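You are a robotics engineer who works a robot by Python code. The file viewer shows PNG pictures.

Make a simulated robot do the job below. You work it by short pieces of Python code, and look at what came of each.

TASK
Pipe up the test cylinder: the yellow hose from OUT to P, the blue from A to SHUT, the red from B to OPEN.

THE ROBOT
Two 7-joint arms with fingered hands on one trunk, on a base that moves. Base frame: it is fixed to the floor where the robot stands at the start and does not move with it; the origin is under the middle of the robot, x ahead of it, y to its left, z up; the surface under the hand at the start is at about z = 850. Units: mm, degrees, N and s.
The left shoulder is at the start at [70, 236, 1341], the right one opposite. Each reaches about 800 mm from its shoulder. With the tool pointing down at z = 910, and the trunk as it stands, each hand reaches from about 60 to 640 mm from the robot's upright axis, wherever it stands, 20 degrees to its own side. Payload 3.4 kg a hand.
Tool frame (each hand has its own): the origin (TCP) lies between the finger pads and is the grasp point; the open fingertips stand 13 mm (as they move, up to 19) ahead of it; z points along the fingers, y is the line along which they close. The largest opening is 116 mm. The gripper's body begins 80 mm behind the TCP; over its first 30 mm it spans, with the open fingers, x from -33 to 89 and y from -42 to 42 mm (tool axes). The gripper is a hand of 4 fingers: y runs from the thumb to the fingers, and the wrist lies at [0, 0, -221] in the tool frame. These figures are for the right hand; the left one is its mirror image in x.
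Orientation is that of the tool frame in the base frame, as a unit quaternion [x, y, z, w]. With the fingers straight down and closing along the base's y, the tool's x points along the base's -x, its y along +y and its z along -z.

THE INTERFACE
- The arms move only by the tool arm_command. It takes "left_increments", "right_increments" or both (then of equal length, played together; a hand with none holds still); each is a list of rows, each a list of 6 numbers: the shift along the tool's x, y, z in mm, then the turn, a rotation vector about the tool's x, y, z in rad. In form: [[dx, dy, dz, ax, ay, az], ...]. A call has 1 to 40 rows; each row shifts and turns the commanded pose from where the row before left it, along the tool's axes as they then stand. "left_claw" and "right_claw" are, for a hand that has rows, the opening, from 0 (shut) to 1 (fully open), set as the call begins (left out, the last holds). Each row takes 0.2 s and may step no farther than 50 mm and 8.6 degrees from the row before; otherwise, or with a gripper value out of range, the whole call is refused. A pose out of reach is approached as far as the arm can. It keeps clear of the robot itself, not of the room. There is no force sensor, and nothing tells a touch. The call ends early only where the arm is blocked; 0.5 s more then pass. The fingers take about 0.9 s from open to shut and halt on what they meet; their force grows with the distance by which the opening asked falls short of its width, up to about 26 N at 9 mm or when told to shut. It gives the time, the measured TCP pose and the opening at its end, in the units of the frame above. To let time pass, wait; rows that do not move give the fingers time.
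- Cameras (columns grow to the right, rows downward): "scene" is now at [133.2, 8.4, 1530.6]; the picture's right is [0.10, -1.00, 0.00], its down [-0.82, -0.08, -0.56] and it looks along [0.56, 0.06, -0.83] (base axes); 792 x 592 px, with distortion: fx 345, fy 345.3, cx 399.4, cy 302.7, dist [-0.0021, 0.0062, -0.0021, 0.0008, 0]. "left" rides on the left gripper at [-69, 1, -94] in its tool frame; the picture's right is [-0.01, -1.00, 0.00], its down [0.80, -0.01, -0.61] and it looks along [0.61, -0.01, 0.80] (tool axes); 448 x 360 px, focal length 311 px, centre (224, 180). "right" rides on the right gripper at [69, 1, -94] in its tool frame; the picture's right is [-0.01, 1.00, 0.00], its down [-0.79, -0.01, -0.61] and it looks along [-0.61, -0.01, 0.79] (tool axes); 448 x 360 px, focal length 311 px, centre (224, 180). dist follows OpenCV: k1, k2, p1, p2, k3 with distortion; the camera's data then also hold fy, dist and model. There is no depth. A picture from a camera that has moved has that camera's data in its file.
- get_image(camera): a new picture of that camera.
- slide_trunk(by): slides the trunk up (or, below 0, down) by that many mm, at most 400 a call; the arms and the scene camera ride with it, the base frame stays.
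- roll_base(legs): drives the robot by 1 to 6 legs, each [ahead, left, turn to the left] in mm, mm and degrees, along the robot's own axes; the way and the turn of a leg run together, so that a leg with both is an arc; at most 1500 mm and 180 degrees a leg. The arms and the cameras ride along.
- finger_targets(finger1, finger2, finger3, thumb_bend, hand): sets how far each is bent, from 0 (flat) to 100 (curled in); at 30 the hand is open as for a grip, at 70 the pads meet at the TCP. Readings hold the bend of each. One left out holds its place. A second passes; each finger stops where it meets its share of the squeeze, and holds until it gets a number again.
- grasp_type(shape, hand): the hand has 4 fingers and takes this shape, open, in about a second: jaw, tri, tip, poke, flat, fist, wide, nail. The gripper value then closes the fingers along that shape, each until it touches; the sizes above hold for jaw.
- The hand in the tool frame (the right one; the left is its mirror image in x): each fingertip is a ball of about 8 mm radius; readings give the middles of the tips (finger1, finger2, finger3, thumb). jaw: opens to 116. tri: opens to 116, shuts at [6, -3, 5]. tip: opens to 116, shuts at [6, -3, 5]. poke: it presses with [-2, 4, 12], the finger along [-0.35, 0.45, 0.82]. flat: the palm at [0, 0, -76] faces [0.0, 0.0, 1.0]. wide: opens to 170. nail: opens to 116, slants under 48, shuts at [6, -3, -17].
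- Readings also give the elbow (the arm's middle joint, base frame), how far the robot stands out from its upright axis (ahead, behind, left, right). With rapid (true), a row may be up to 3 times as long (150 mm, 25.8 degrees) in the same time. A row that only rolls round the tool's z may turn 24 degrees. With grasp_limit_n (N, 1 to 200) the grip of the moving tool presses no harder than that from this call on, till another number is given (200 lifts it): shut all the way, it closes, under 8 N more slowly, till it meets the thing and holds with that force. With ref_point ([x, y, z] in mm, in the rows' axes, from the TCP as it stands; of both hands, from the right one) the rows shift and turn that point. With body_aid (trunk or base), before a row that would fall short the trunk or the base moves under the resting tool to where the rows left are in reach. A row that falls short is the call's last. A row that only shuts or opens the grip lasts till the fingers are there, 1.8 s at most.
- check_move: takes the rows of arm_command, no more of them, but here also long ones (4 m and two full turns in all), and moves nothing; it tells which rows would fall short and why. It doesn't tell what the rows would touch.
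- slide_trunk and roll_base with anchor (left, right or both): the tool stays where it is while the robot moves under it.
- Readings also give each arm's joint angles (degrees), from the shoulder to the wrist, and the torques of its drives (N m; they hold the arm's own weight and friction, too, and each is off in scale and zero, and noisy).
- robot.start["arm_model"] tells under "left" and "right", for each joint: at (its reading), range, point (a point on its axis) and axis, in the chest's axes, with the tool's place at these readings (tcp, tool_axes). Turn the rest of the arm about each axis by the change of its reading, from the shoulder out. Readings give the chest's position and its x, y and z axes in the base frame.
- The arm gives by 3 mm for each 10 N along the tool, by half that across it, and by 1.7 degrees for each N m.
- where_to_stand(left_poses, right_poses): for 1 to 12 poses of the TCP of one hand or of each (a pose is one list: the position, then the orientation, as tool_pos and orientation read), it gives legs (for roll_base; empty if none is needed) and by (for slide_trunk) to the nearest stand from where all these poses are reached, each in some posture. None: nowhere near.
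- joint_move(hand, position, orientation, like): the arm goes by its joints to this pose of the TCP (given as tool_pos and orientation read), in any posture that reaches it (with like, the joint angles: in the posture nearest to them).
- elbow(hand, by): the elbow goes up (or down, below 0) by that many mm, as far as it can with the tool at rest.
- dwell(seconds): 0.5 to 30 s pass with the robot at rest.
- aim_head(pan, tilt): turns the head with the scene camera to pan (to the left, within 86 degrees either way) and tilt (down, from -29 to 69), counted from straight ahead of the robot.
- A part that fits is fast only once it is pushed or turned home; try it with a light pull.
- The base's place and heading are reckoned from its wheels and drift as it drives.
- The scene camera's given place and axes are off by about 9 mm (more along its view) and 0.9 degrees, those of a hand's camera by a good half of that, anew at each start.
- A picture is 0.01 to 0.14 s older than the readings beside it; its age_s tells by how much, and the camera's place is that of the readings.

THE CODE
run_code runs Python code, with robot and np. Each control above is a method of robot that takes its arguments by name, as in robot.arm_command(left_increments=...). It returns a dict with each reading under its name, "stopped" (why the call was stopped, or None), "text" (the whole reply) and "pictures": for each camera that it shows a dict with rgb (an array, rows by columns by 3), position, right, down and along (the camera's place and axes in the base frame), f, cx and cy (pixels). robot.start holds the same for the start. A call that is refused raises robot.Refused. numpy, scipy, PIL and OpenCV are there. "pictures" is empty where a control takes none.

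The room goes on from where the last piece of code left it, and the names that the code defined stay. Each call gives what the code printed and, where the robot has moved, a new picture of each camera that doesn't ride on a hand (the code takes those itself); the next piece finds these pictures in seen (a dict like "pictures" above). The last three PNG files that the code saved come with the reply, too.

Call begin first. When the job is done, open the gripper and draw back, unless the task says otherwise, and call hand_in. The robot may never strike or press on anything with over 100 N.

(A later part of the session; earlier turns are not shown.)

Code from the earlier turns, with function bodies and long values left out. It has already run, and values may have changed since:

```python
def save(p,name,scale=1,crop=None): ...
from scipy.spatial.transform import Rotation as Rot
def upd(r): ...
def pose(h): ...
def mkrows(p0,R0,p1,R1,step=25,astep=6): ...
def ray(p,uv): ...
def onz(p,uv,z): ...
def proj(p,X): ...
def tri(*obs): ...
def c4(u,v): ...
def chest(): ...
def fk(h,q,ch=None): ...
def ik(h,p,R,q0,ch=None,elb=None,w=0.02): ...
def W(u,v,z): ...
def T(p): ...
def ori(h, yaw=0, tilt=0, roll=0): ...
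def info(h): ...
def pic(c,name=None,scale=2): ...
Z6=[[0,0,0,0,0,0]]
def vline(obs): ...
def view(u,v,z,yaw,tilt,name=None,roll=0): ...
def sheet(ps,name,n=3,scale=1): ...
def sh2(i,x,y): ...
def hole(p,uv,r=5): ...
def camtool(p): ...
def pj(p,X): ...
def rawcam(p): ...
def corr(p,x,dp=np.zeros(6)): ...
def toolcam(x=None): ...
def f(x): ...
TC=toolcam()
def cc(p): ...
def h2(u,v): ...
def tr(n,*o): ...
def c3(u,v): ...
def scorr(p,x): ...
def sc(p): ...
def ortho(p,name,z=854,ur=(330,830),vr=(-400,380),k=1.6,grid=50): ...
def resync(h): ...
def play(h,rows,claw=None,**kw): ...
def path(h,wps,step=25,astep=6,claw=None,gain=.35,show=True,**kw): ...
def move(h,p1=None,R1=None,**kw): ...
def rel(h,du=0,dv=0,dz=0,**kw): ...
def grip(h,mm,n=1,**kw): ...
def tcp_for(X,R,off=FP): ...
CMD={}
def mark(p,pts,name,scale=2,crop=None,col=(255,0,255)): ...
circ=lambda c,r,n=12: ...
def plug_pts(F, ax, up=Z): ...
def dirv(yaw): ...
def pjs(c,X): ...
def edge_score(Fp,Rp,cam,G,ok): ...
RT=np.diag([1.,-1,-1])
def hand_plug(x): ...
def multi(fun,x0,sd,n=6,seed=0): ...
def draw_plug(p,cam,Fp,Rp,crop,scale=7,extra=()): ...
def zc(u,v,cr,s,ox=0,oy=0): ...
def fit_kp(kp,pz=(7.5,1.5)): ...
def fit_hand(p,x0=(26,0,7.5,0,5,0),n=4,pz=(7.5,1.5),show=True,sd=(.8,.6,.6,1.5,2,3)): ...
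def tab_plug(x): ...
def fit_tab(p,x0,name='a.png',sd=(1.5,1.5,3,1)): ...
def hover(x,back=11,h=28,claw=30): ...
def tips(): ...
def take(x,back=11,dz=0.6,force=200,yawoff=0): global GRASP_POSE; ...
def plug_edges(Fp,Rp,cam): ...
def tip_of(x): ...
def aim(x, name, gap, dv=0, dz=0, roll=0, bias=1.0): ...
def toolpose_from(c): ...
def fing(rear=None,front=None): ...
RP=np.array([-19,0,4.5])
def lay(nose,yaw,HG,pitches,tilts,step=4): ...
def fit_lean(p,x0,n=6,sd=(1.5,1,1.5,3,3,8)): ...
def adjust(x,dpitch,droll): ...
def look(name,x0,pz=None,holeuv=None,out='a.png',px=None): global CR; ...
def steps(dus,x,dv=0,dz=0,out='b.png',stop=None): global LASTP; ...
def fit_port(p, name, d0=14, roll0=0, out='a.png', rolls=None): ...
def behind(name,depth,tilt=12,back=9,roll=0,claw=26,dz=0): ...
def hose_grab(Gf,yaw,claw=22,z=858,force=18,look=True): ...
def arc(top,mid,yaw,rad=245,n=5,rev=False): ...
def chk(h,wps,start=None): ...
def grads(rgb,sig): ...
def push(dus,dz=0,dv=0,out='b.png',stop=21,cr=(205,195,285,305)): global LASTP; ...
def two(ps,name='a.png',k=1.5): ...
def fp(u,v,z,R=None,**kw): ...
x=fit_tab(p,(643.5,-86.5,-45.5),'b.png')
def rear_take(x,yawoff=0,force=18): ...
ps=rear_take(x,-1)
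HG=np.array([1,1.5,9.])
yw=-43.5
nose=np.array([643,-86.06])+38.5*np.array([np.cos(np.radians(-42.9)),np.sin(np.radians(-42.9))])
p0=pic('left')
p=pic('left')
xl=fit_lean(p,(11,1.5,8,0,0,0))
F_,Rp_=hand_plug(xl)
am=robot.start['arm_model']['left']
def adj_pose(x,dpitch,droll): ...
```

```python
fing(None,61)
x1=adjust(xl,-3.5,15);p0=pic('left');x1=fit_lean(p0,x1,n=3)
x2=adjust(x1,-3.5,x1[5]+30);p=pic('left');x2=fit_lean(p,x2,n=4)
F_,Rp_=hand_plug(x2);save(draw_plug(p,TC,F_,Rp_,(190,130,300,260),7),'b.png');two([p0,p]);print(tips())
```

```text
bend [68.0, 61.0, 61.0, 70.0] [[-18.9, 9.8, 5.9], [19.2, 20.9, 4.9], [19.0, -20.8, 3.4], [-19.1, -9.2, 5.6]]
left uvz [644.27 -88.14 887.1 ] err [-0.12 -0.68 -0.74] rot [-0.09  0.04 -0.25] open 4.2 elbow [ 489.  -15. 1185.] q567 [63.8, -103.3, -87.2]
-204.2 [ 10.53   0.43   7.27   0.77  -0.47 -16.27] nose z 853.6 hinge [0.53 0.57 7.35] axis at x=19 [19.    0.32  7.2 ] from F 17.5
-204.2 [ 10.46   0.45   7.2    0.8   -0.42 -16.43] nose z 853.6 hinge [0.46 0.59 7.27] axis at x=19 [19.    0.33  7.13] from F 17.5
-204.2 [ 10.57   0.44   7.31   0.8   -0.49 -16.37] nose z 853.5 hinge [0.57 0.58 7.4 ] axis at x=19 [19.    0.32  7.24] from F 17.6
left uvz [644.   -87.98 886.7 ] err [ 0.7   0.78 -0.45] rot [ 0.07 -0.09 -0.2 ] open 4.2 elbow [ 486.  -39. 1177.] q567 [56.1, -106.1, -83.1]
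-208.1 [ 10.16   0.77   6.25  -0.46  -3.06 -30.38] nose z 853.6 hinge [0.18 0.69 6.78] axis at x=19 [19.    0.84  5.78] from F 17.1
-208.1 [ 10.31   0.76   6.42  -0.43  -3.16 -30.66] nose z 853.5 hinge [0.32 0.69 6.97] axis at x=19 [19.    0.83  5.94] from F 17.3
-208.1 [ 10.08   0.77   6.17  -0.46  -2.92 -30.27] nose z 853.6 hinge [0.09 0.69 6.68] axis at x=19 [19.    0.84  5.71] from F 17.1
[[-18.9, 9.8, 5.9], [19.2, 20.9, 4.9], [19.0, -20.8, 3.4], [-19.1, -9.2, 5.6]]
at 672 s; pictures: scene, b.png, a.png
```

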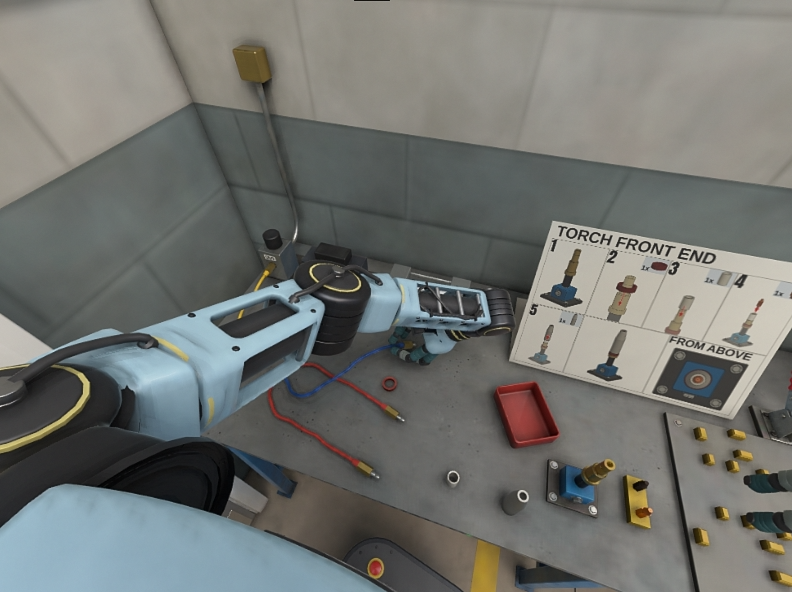

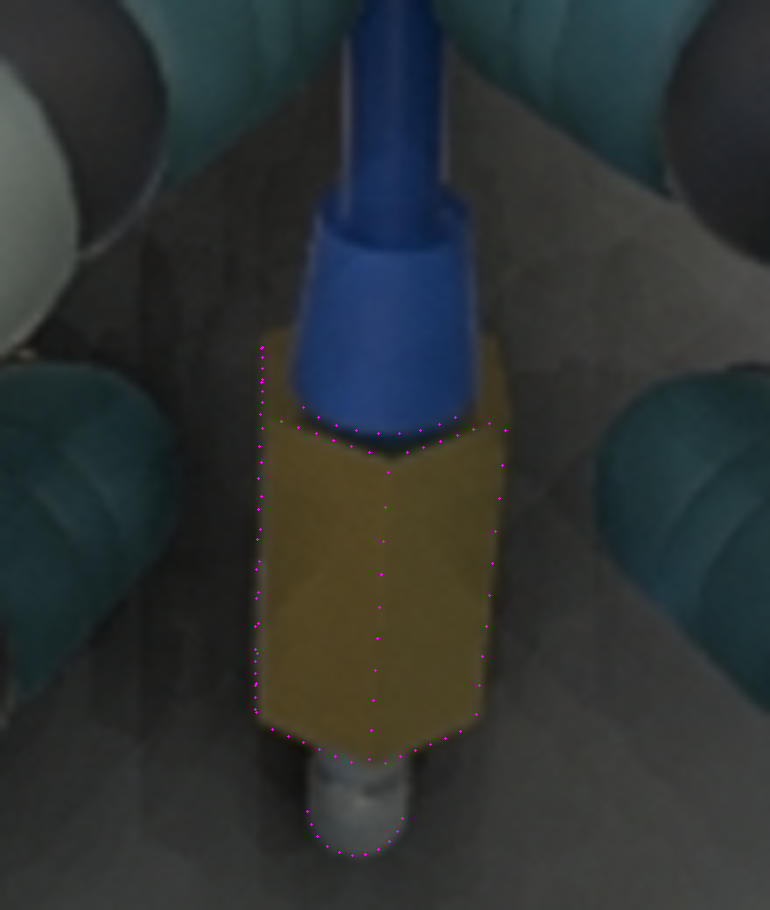

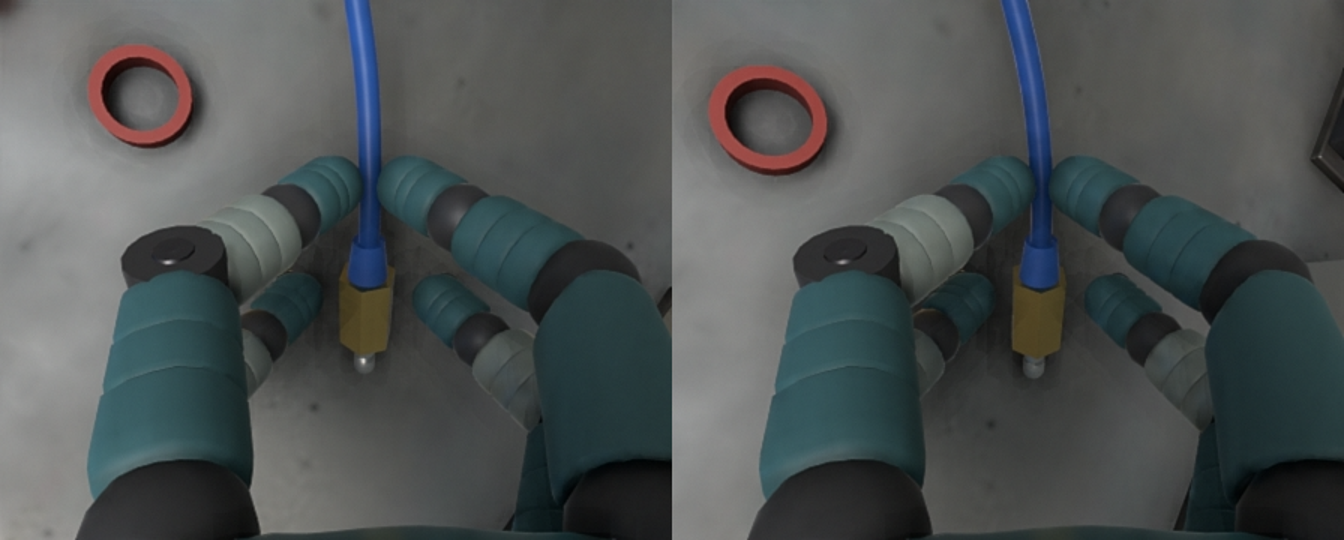

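```python
dd=-2*np.array([np.cos(np.radians(-43.5)),np.sin(np.radians(-43.5))])
rel('left',du=dd[0],dv=dd[1],dz=-3,step=1.5)
p0=pic('left');x3=fit_lean(p0,x2,n=3)
play('left',Z6,None,grasp_limit_n=18)
fing(None,85);fing(None,85)
p1=pic('left')
rel('left',dz=15,step=3);print(tips())
p=pic('left');xh=fit_hand(p,x3,pz=(x3[2],1.))
F_,Rp_=hand_plug(xh);save(draw_plug(p,TC,F_,Rp_,(190,130,300,260),7),'b.png');two([p0,p1,p],k=1.1)
```

```text
left uvz [641.98 -86.91 883.5 ] err [ 0.13  0.47 -0.65] rot [ 0.07 -0.09 -0.2 ] open 4.2 elbow [ 485.  -40. 1176.] q567 [56.0, -105.9, -82.6]
-214.3 [ 10.02   0.35   5.42   2.8   -7.34 -31.47] nose z 853.2 hinge [0.11 0.84 6.7 ] axis at x=19 [19.   -0.09  4.27] from F 16.9
-214.1 [ 10.05   0.41   5.4    3.    -7.21 -31.64] nose z 853.2 hinge [0.14 0.93 6.66] axis at x=19 [19.   -0.06  4.27] from F 17.0
-214.1 [ 10.03   0.42   5.39   3.01  -7.21 -31.67] nose z 853.2 hinge [0.12 0.94 6.65] axis at x=19 [19.   -0.05  4.26] from F 16.9
bend [68.0, 67.0, 66.0, 70.0] [[-18.9, 9.8, 5.9], [19.4, 12.7, 2.4], [19.1, -13.9, 2.8], [-19.1, -9.2, 5.6]]
bend [68.0, 67.0, 67.0, 70.0] [[-18.9, 9.8, 5.9], [19.4, 12.7, 2.4], [19.1, -13.9, 2.8], [-19.1, -9.2, 5.6]]
left uvz [641.43 -87.1  898.3 ] err [-0.42  0.28 -0.85] rot [ 0.07 -0.09 -0.2 ] open 4.2 elbow [ 493.  -29. 1188.] q567 [59.0, -107.4, -81.0]
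[[-18.9, 9.8, 5.9], [19.4, 12.7, 2.4], [19.1, -13.9, 2.8], [-19.1, -9.2, 5.6]]
-184.8 [ 11.43  -0.19   5.88   1.56  -8.3  -31.38] tip [52.98 -1.32 -0.18]
-184.8 [ 11.34  -0.19   5.79   1.55  -8.24 -31.36] tip [52.9  -1.31 -0.23]
at 677 s; pictures: scene, b.png, a.png
```

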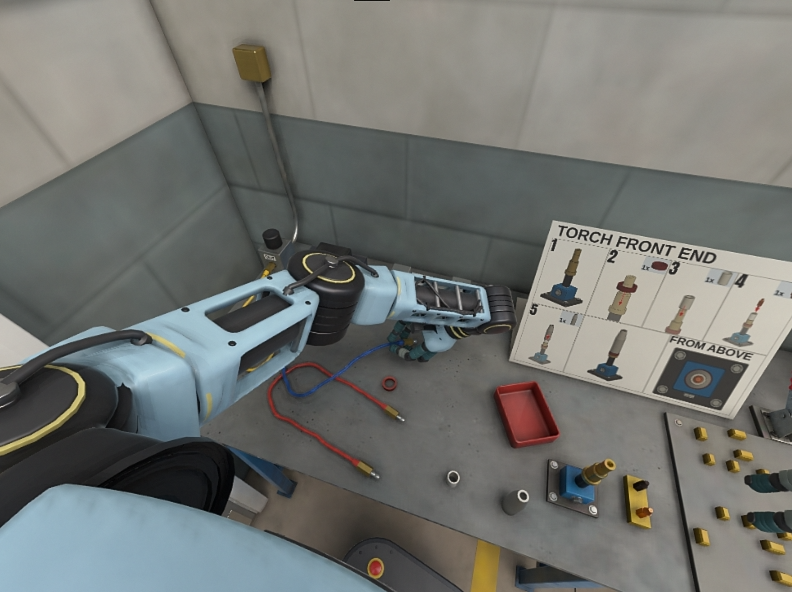

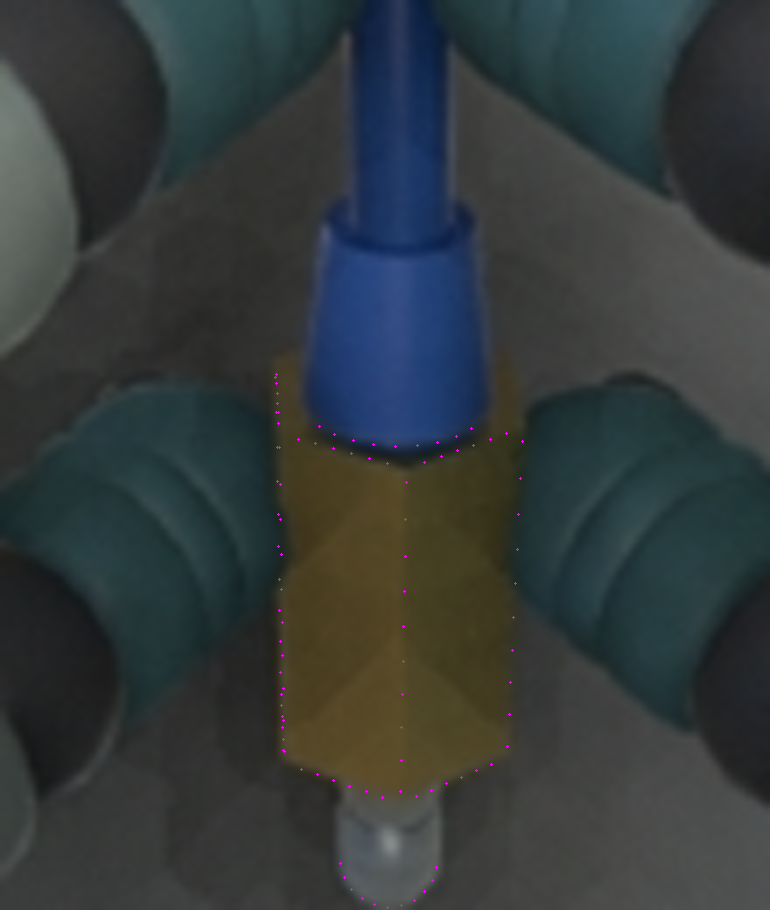

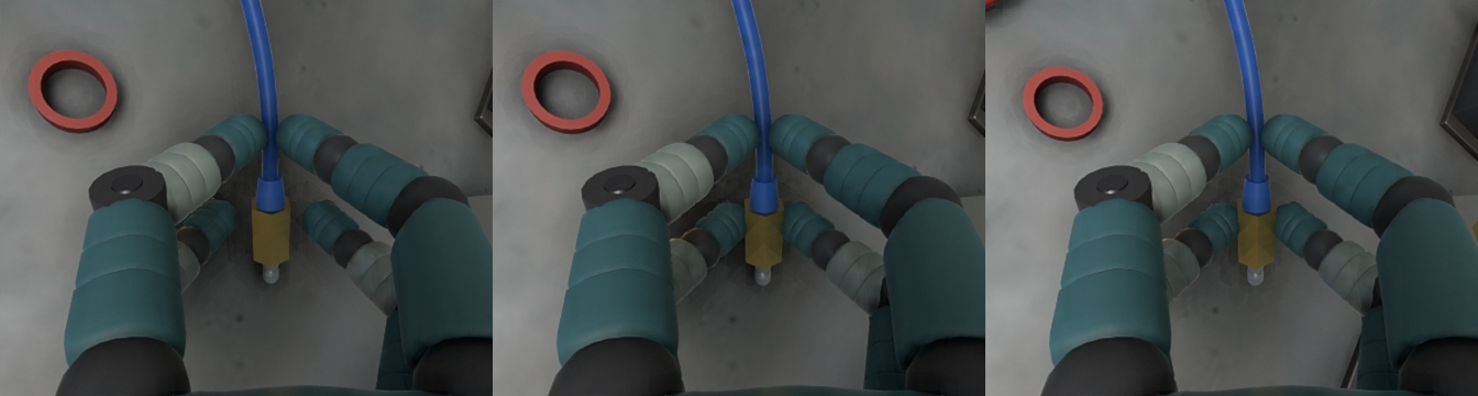

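```python
xh=np.array([11.0,-.19,5.6,1.55,-8.2,-31.4])
pa,Ra=aim(xh,'SHUT',65)
path('left',[(pa+[0,0,8],Ra),(pa,Ra)],step=6,astep=3.5)
xh,e,p=look('SHUT',xh,out=None)
pa,Ra=aim(xh,'SHUT',25);move('left',pa,Ra,step=5)
xh,e,p=look('SHUT',xh,out='b.png');two([p],k=2)
```

```text
left uvz [641.69 -36.33 910.4 ] err [ 0.38  1.29 -0.61] rot [0.1  0.07 0.12] open 4.2 elbow [ 444.  159. 1202.] q567 [74.9, -83.2, -46.0]
plug [ 11.05  -0.12   5.7    1.97  -7.61 -30.69] | yaw 0.5 pitchdown 0.7
tip [693.37 -35.66 902.68] hole seen [758.4  -37.28 904.02] area 105 hole-tip [65.03 -1.62  1.34] port-tip [65.15 -2.08  2.12] tips [[-18.9, 9.8, 5.9], [19.4, 12.7, 2.4], [19.1, -13.9, 2.8], [-19.1, -9.2, 5.6]]
left uvz [680.45 -36.68 910.7 ] err [-0.76  0.8  -0.31] rot [ 0.11 -0.27 -0.04] open 4.2 elbow [ 461.  136. 1203.] q567 [76.0, -82.8, -52.1]
plug [ 11.12  -0.16   5.79   1.8   -7.67 -30.74] | yaw -0.2 pitchdown -0.3
tip [733.34 -37.57 904.78] hole seen [758.4  -37.98 905.41] area 88 hole-tip [25.06 -0.41  0.63] port-tip [25.17 -0.16  0.03] tips [[-18.9, 9.8, 5.9], [19.4, 12.7, 2.4], [19.1, -13.9, 2.8], [-19.1, -9.2, 5.6]]
at 684 s; pictures: scene, b.png, a.png
```

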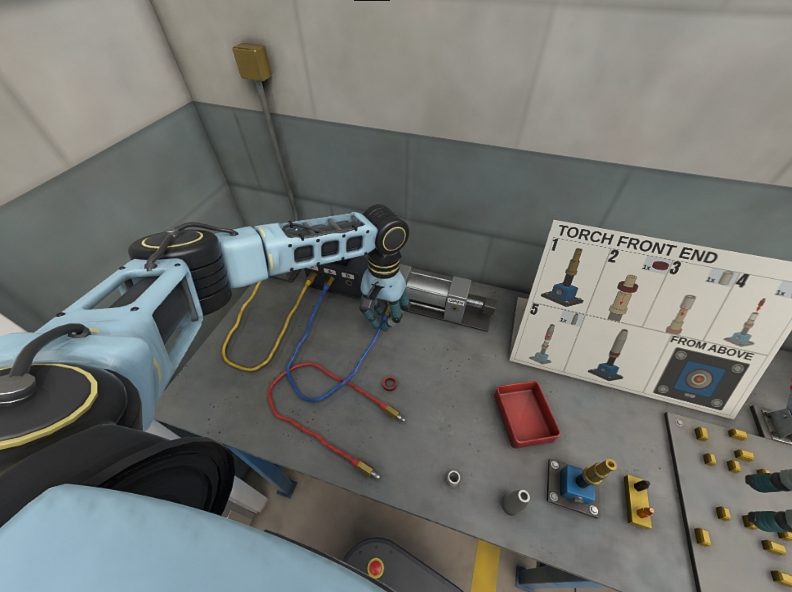

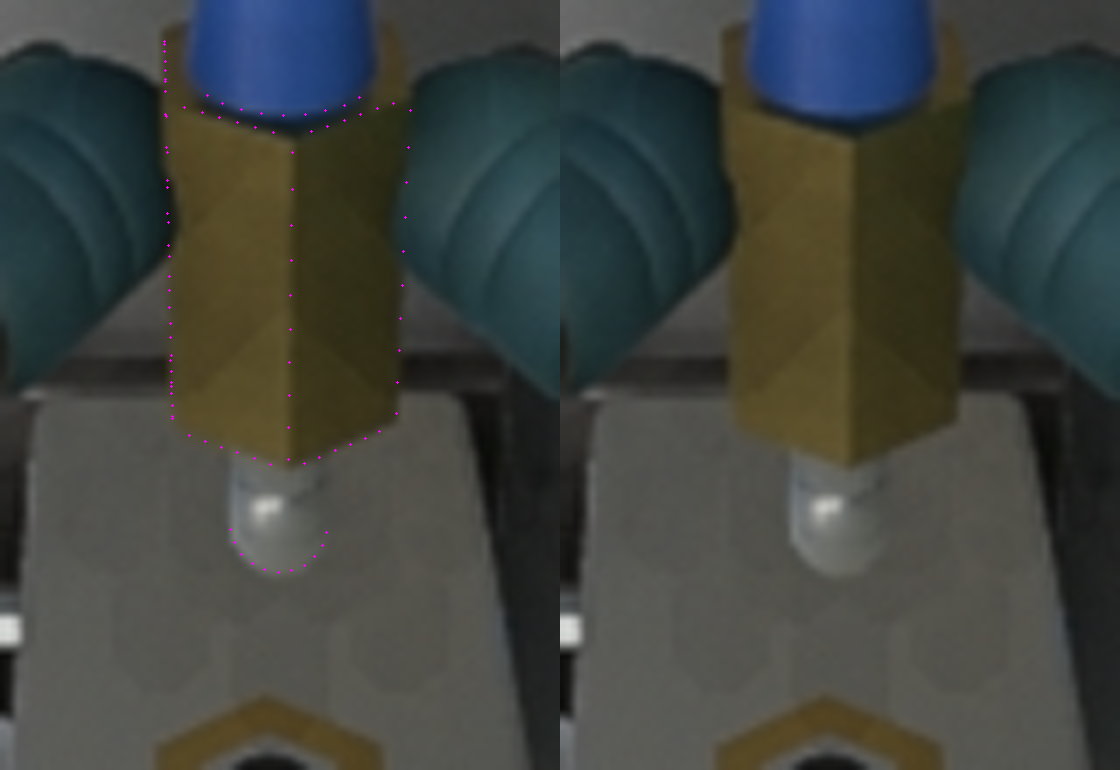

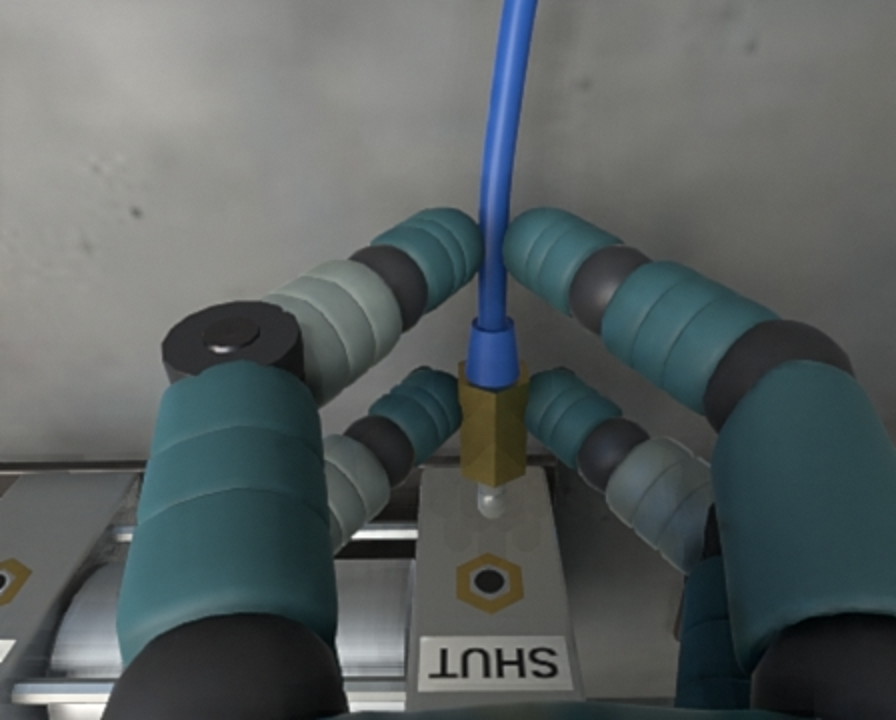

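```python
rel('left',du=13,dv=-.3,dz=.4,step=3)
xh,e,p=look('SHUT',xh,out='b.png')
```

```text
left uvz [694.27 -38.54 911.2 ] err [ 0.33 -1.04 -0.1 ] rot [ 0.07 -0.18 -0.03] open 4.2 elbow [ 466.  125. 1205.] q567 [75.9, -83.1, -54.2]
plug [ 11.2   -0.12   5.85   1.98  -7.69 -30.77] | yaw -0.0 pitchdown -0.3
tip [746.   -38.98 904.31] hole seen [758.4  -38.14 904.18] area 108 hole-tip [12.4   0.85 -0.13] port-tip [12.51  1.25  0.5 ] tips [[-18.9, 9.8, 5.9], [19.4, 12.7, 2.4], [19.1, -13.9, 2.8], [-19.1, -9.2, 5.6]]
at 685 s; pictures: scene, b.png
```

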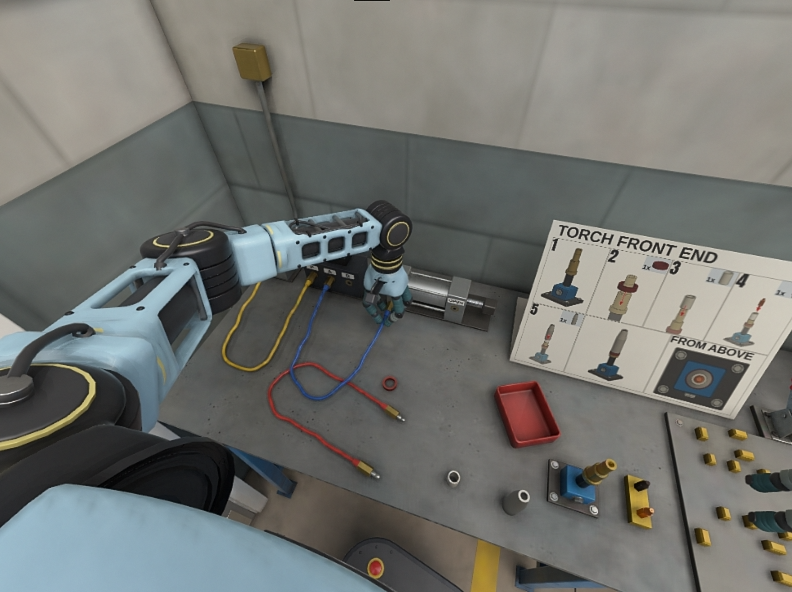

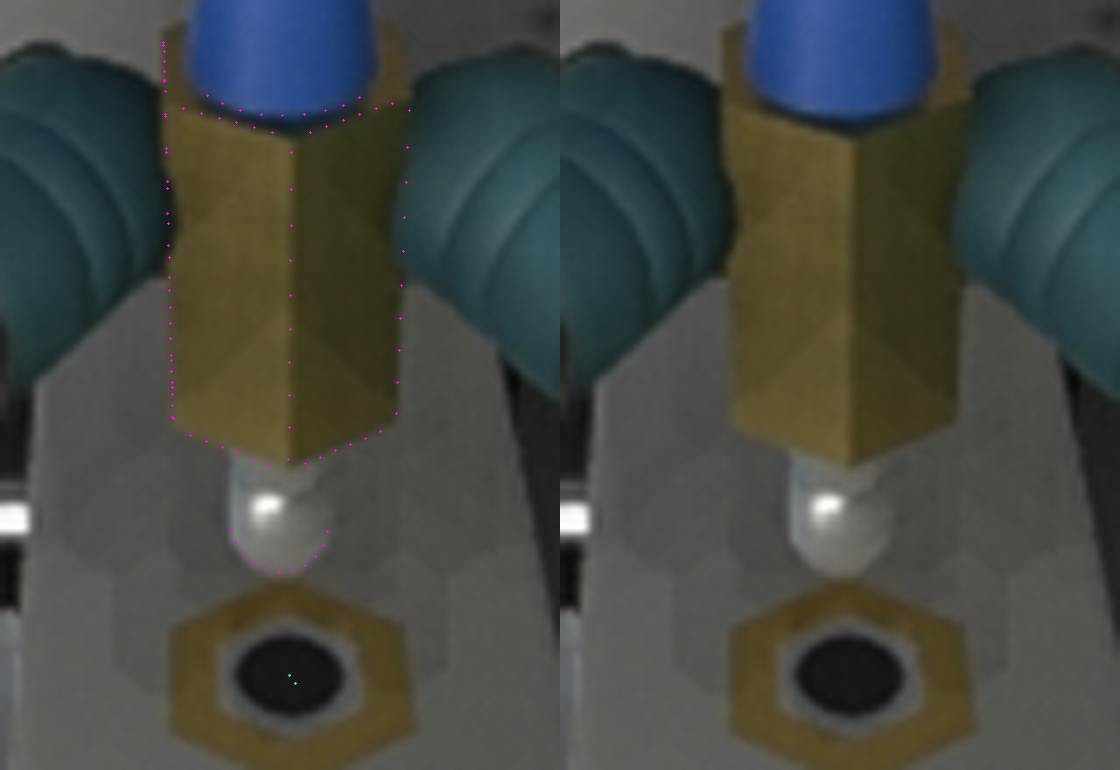

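```python
rel('left',du=3,dv=.8,dz=0,step=1.5)
xh=steps([3,3,3,3,3,2,2,2],xh,stop=1.3)
```

```text
left uvz [696.41 -37.68 908.7 ] err [-0.53 -0.98 -2.6 ] rot [-0.04 -0.16 -0.02] open 4.2 elbow [ 470.  125. 1203.] q567 [75.9, -83.1, -54.9]
cmd u 699.9 tcp [699.63 -37.51 911.45] plug [ 11.31  -0.14   5.96   1.94  -8.01 -30.72] tip [752.19 -37.83 905.48] tq567 [-0.04, -0.13, 0.16]
cmd u 702.9 tcp [702.74 -36.67 909.68] plug [ 11.41  -0.05   6.1    2.29  -8.17 -31.03] tip [755.38 -36.91 903.67] tq567 [-0.14, -0.11, 0.24]
cmd u 705.9 tcp [705.5  -36.2  909.19] plug [ 11.48  -0.11   6.17   2.21  -7.93 -30.84] tip [758.21 -36.35 902.93] tq567 [-0.13, -0.01, 0.2]
cmd u 708.9 tcp [708.92 -37.31 910.8 ] plug [ 11.37  -0.03   6.15   2.41  -6.95 -31.04] tip [761.53 -37.36 903.88] tq567 [-0.11, -0.07, 0.24]
cmd u 711.9 tcp [711.21 -37.57 910.15] plug [ 11.35  -0.09   6.29   2.76  -7.36 -31.24] tip [763.77 -37.3  903.29] tq567 [-0.26, 0.27, 0.19]
cmd u 713.9 tcp [712.41 -37.22 910.32] plug [ 11.34  -0.06   6.4    2.43  -6.95 -31.02] tip [764.95 -37.17 903.06] tq567 [-0.62, 0.81, 0.15]
cmd u 715.9 tcp [715.31 -37.84 909.04] plug [ 11.49  -0.14   6.54   2.11  -8.78 -30.74] tip [767.95 -37.99 902.93] tq567 [-0.59, 0.67, 0.22]
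cmd u 717.9 tcp [716.06 -37.74 910.61] plug [ 11.57  -0.     6.65   2.85  -7.53 -31.35] tip [768.79 -37.54 903.5 ] tq567 [-0.6, 0.86, 0.22]
at 694 s; pictures: scene, b.png
```

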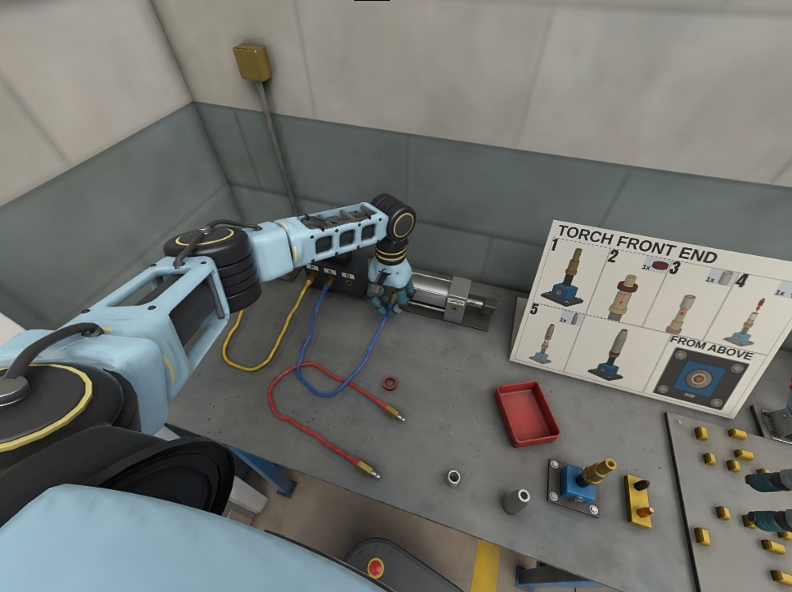

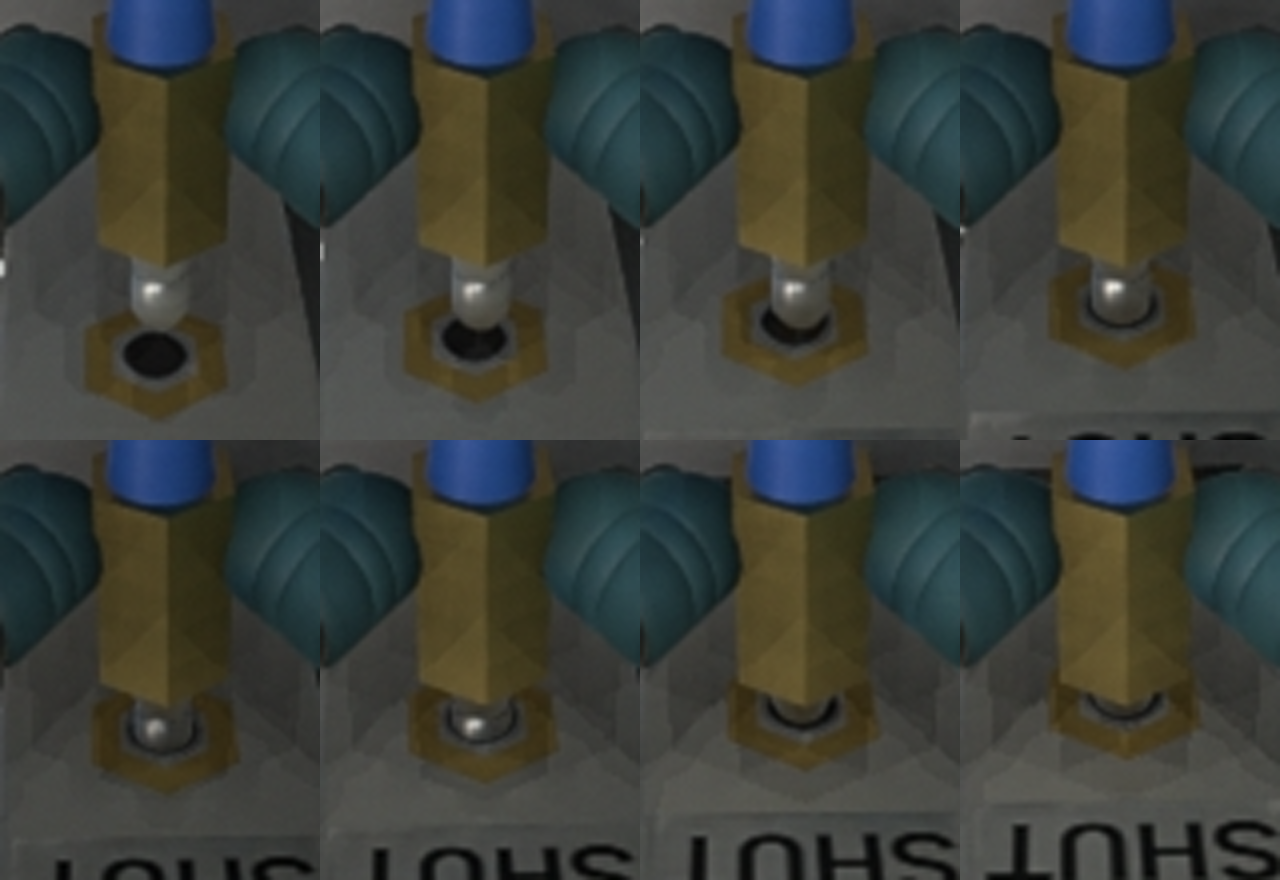

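```python
xh=steps([2,1.5],xh,stop=1.3)
rel('left',du=-2.5,step=1.5)
grip('left',28,n=2)
p0=pic('left')
p_,R_=CMD['left'];move('left',p_+R_@[0,0,-25],R_,step=5,gain=0)
p=pic('left'); two([p0,p])
```

```text
cmd u 719.9 tcp [717.95 -38.1  909.26] plug [ 11.4   -0.04   6.72   2.95  -7.49 -31.4 ] tip [770.51 -37.74 902.02] tq567 [-0.79, 1.18, 0.15]
cmd u 721.4 tcp [717.64 -38.05 910.58] plug [ 10.99   0.06   6.64   3.08  -6.77 -31.55] tip [769.78 -37.69 902.85] tq567 [-1.15, 1.82, 0.24]
force stop
left uvz [717.51 -38.19 911.2 ] err [-1.43 -1.49 -0.1 ] rot [-0.02 -0.05  0.09] open 4.2 elbow [ 479.  101. 1200.] q567 [75.8, -83.5, -59.5]
open 28.1 [[-19.0, 23.3, 6.2], [18.4, 22.3, 5.0], [19.4, -22.2, 4.4], [-18.4, -21.5, 5.1]]
left uvz [720.77 -38.72 936.8 ] err [-1.01 -2.    0.66] rot [-0.03 -0.16  0.09] open 28.2 elbow [ 480.  108. 1208.] q567 [76.1, -86.5, -58.4]
at 700 s; pictures: scene, b.png, a.png
```

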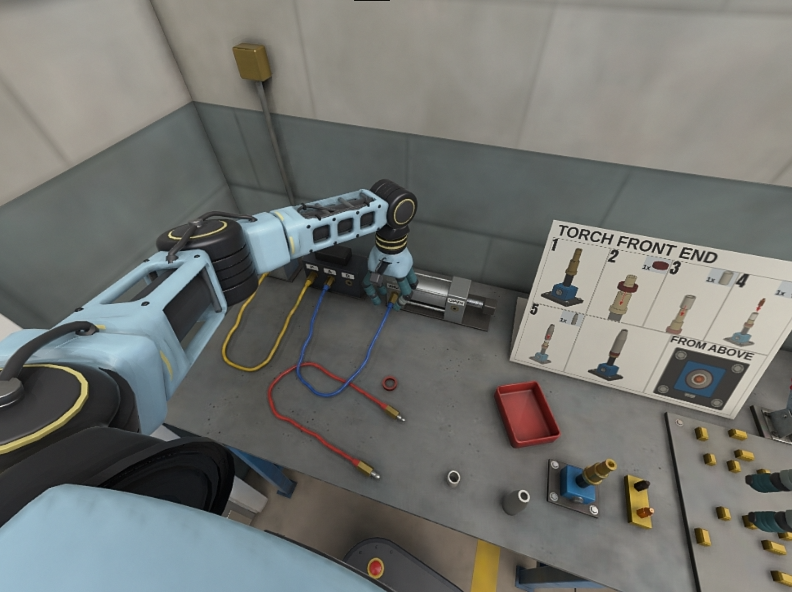

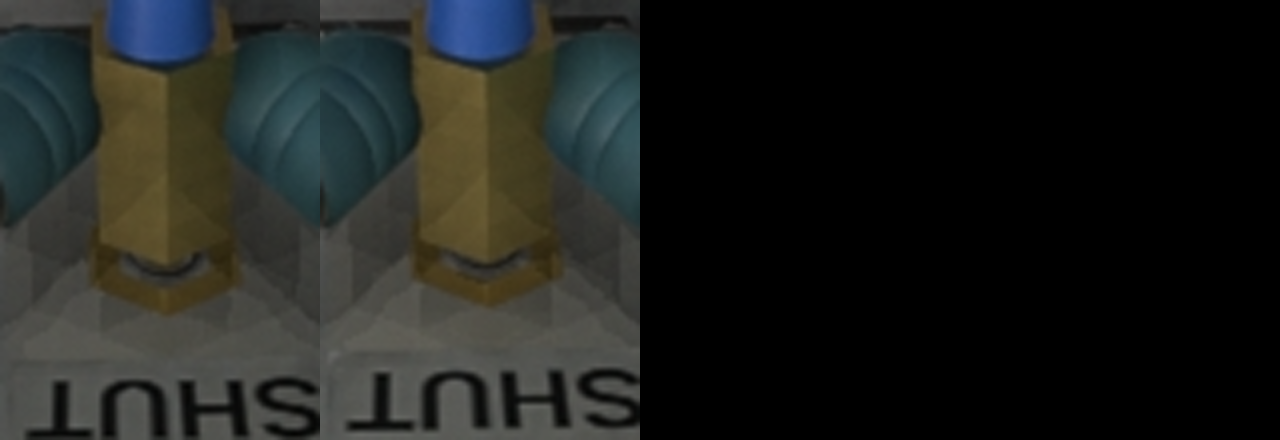

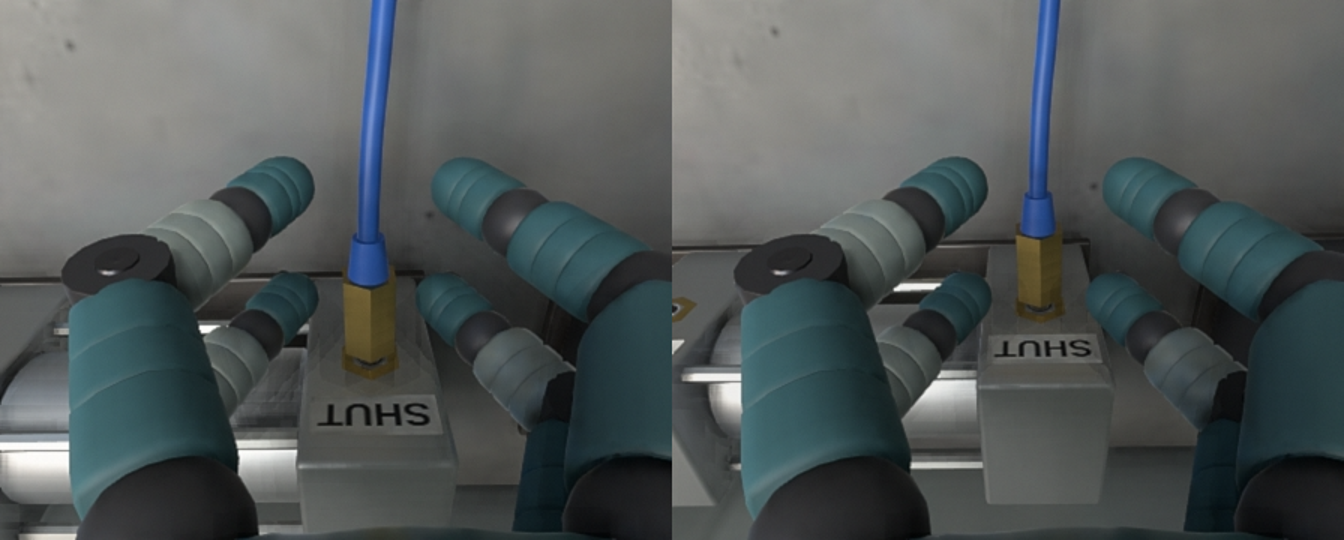

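```python
p0=behind('SHUT',11.0,tilt=11,roll=0,dz=.2)
grip('left',0,n=1,grasp_limit_n=10);grip('left',0,n=3,grasp_limit_n=200)
p1=pic('left');two([p0,p1])
push([2]*8)
```

```text
left uvz [694.46 -38.17 928.2 ] err [ 0.22 -0.44 -2.14] rot [-0.2  -0.18  0.09] open 25.7 elbow [ 439.  174. 1214.] q567 [62.5, -71.4, -37.5]
left uvz [698.39 -39.36 905.5 ] err [-0.61 -1.62 -0.3 ] rot [-0.18 -0.07 -0.02] open 25.7 elbow [ 441.  166. 1208.] q567 [61.4, -68.7, -38.7]
front pair off by [-0.07 -1.33 -0.11]
open 0.0 [[-19.4, 9.8, 5.8], [19.2, 9.9, 3.6], [18.7, -11.6, 4.6], [-18.8, -8.6, 6.3]]
open 0.0 [[-19.2, 9.1, 4.5], [18.7, 8.9, 3.5], [19.1, -11.3, 4.1], [-18.8, -8.6, 6.3]]
cmd [701.   -37.74 905.8 ] tcp [698.9  -38.94 905.65] F~4 tq567 [-0.86, 0.74, 0.14] front [[18.7, 8.9, 3.5], [19.1, -11.3, 4.1]]
cmd [703.   -37.74 905.8 ] tcp [699.63 -39.25 905.57] F~9 tq567 [-1.66, 1.55, 0.2] front [[18.7, 8.9, 3.5], [19.1, -11.3, 4.1]]
cmd [705.   -37.74 905.8 ] tcp [701.31 -38.89 905.13] F~12 tq567 [-2.0, 1.98, 0.17] front [[18.7, 8.9, 3.5], [19.1, -11.3, 4.1]]
cmd [707.   -37.74 905.8 ] tcp [701.87 -39.32 905.33] F~15 tq567 [-2.48, 2.36, 0.21] front [[18.7, 8.9, 3.5], [19.1, -11.3, 4.1]]
cmd [709.   -37.74 905.8 ] tcp [704.77 -39.61 904.67] F~12 tq567 [-1.95, 2.02, 0.13] front [[18.7, 8.9, 3.5], [19.1, -11.3, 4.1]]
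cmd [711.   -37.74 905.8 ] tcp [705.24 -39.25 904.8 ] F~14 tq567 [-2.2, 2.36, 0.16] front [[18.7, 8.9, 3.5], [19.1, -11.3, 4.1]]
cmd [713.   -37.74 905.8 ] tcp [705.5  -38.98 905.2 ] F~17 tq567 [-2.55, 2.93, 0.13] front [[18.7, 8.9, 3.5], [19.1, -11.3, 4.1]]
cmd [715.   -37.74 905.8 ] tcp [705.78 -39.02 905.48] F~21 tq567 [-3.08, 3.63, 0.11] front [[18.7, 8.9, 3.5], [19.1, -11.3, 4.1]]
at 712 s; pictures: scene, a.png, b.png
```

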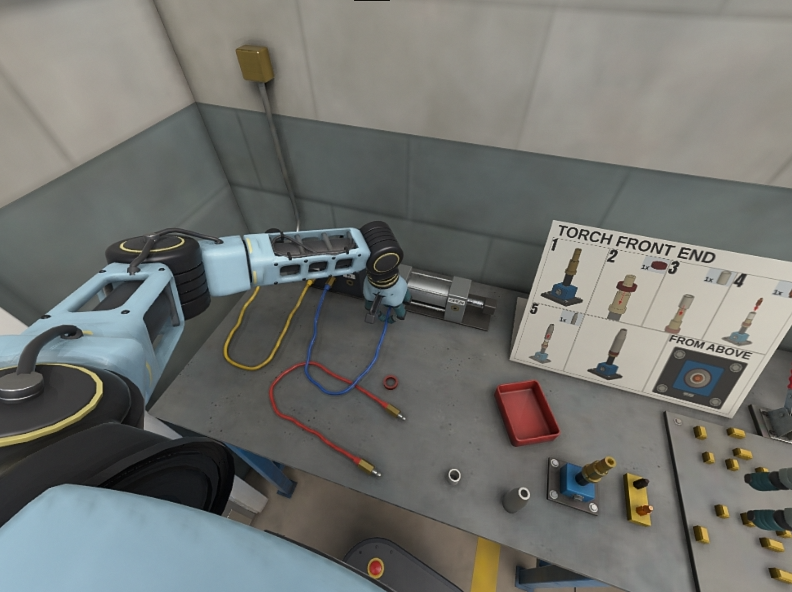

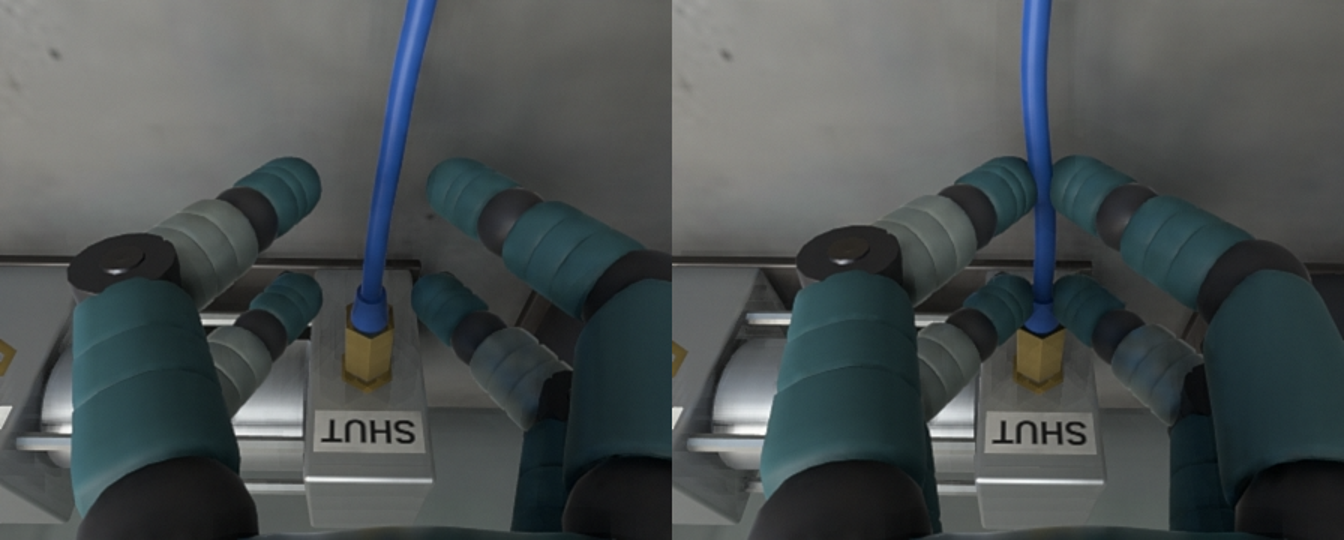

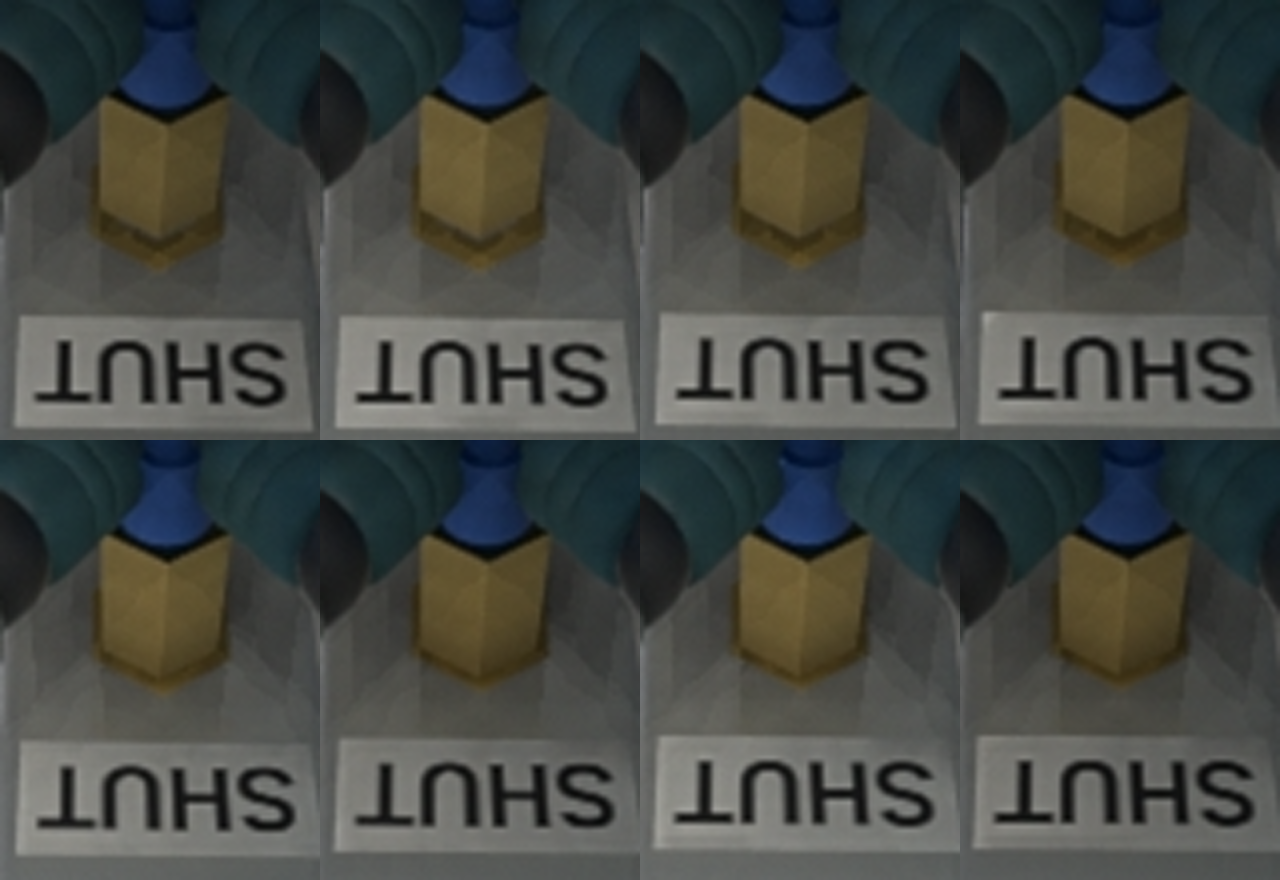

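```python
push([-10,-3,-2,5])
grip('left',30)
rel('left',du=-12,dz=40,step=8)
rel('left',du=-20,dz=70,step=20)
move('left',W(640,270,1060),ori('left',0,10))
S=pic('scene'); ortho(sc(S),'a.png')
```

```text
cmd [705.   -37.74 905.8 ] tcp [704.84 -38.87 904.98] F~5 tq567 [-0.86, 1.04, 0.23] front [[18.7, 8.9, 3.5], [19.1, -11.3, 4.1]]
cmd [702.   -37.74 905.8 ] tcp [704.31 -38.18 905.11] F~-3 tq567 [0.28, -0.2, 0.24] front [[18.7, 8.9, 3.5], [19.1, -11.3, 4.1]]
cmd [700.   -37.74 905.8 ] tcp [704.24 -37.93 906.33] F~-8 tq567 [1.06, -0.86, 0.24] front [[18.7, 8.9, 3.5], [19.1, -11.3, 4.1]]
cmd [705.   -37.74 905.8 ] tcp [704.73 -37.72 905.91] F~2 tq567 [-0.41, 0.44, 0.2] front [[18.7, 8.9, 3.5], [19.1, -11.3, 4.1]]
open 32.3 [[-18.9, 24.5, 4.8], [19.2, 24.6, 4.4], [18.7, -24.1, 3.6], [-18.8, -24.3, 5.3]]
left uvz [694.6 -38.  944.9] err [ 1.6  -0.26 -0.9 ] rot [ 0.01 -0.32  0.11] open 31.0 elbow [ 436.  177. 1221.] q567 [62.9, -74.0, -37.5]
left uvz [ 671.82  -39.06 1014.5 ] err [-1.18 -1.33 -1.3 ] rot [ 0.01 -0.32  0.11] open 31.0 elbow [ 429.  192. 1243.] q567 [67.6, -83.0, -34.6]
left uvz [ 640.65  268.92 1058.1 ] err [ 0.65 -1.08 -1.9 ] rot [-0.3  -0.13 -0.15] open 31.0 elbow [ 297.  267. 1321.] q567 [93.7, -71.5, -85.0]
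at 724 s; pictures: scene, b.png, a.png
```

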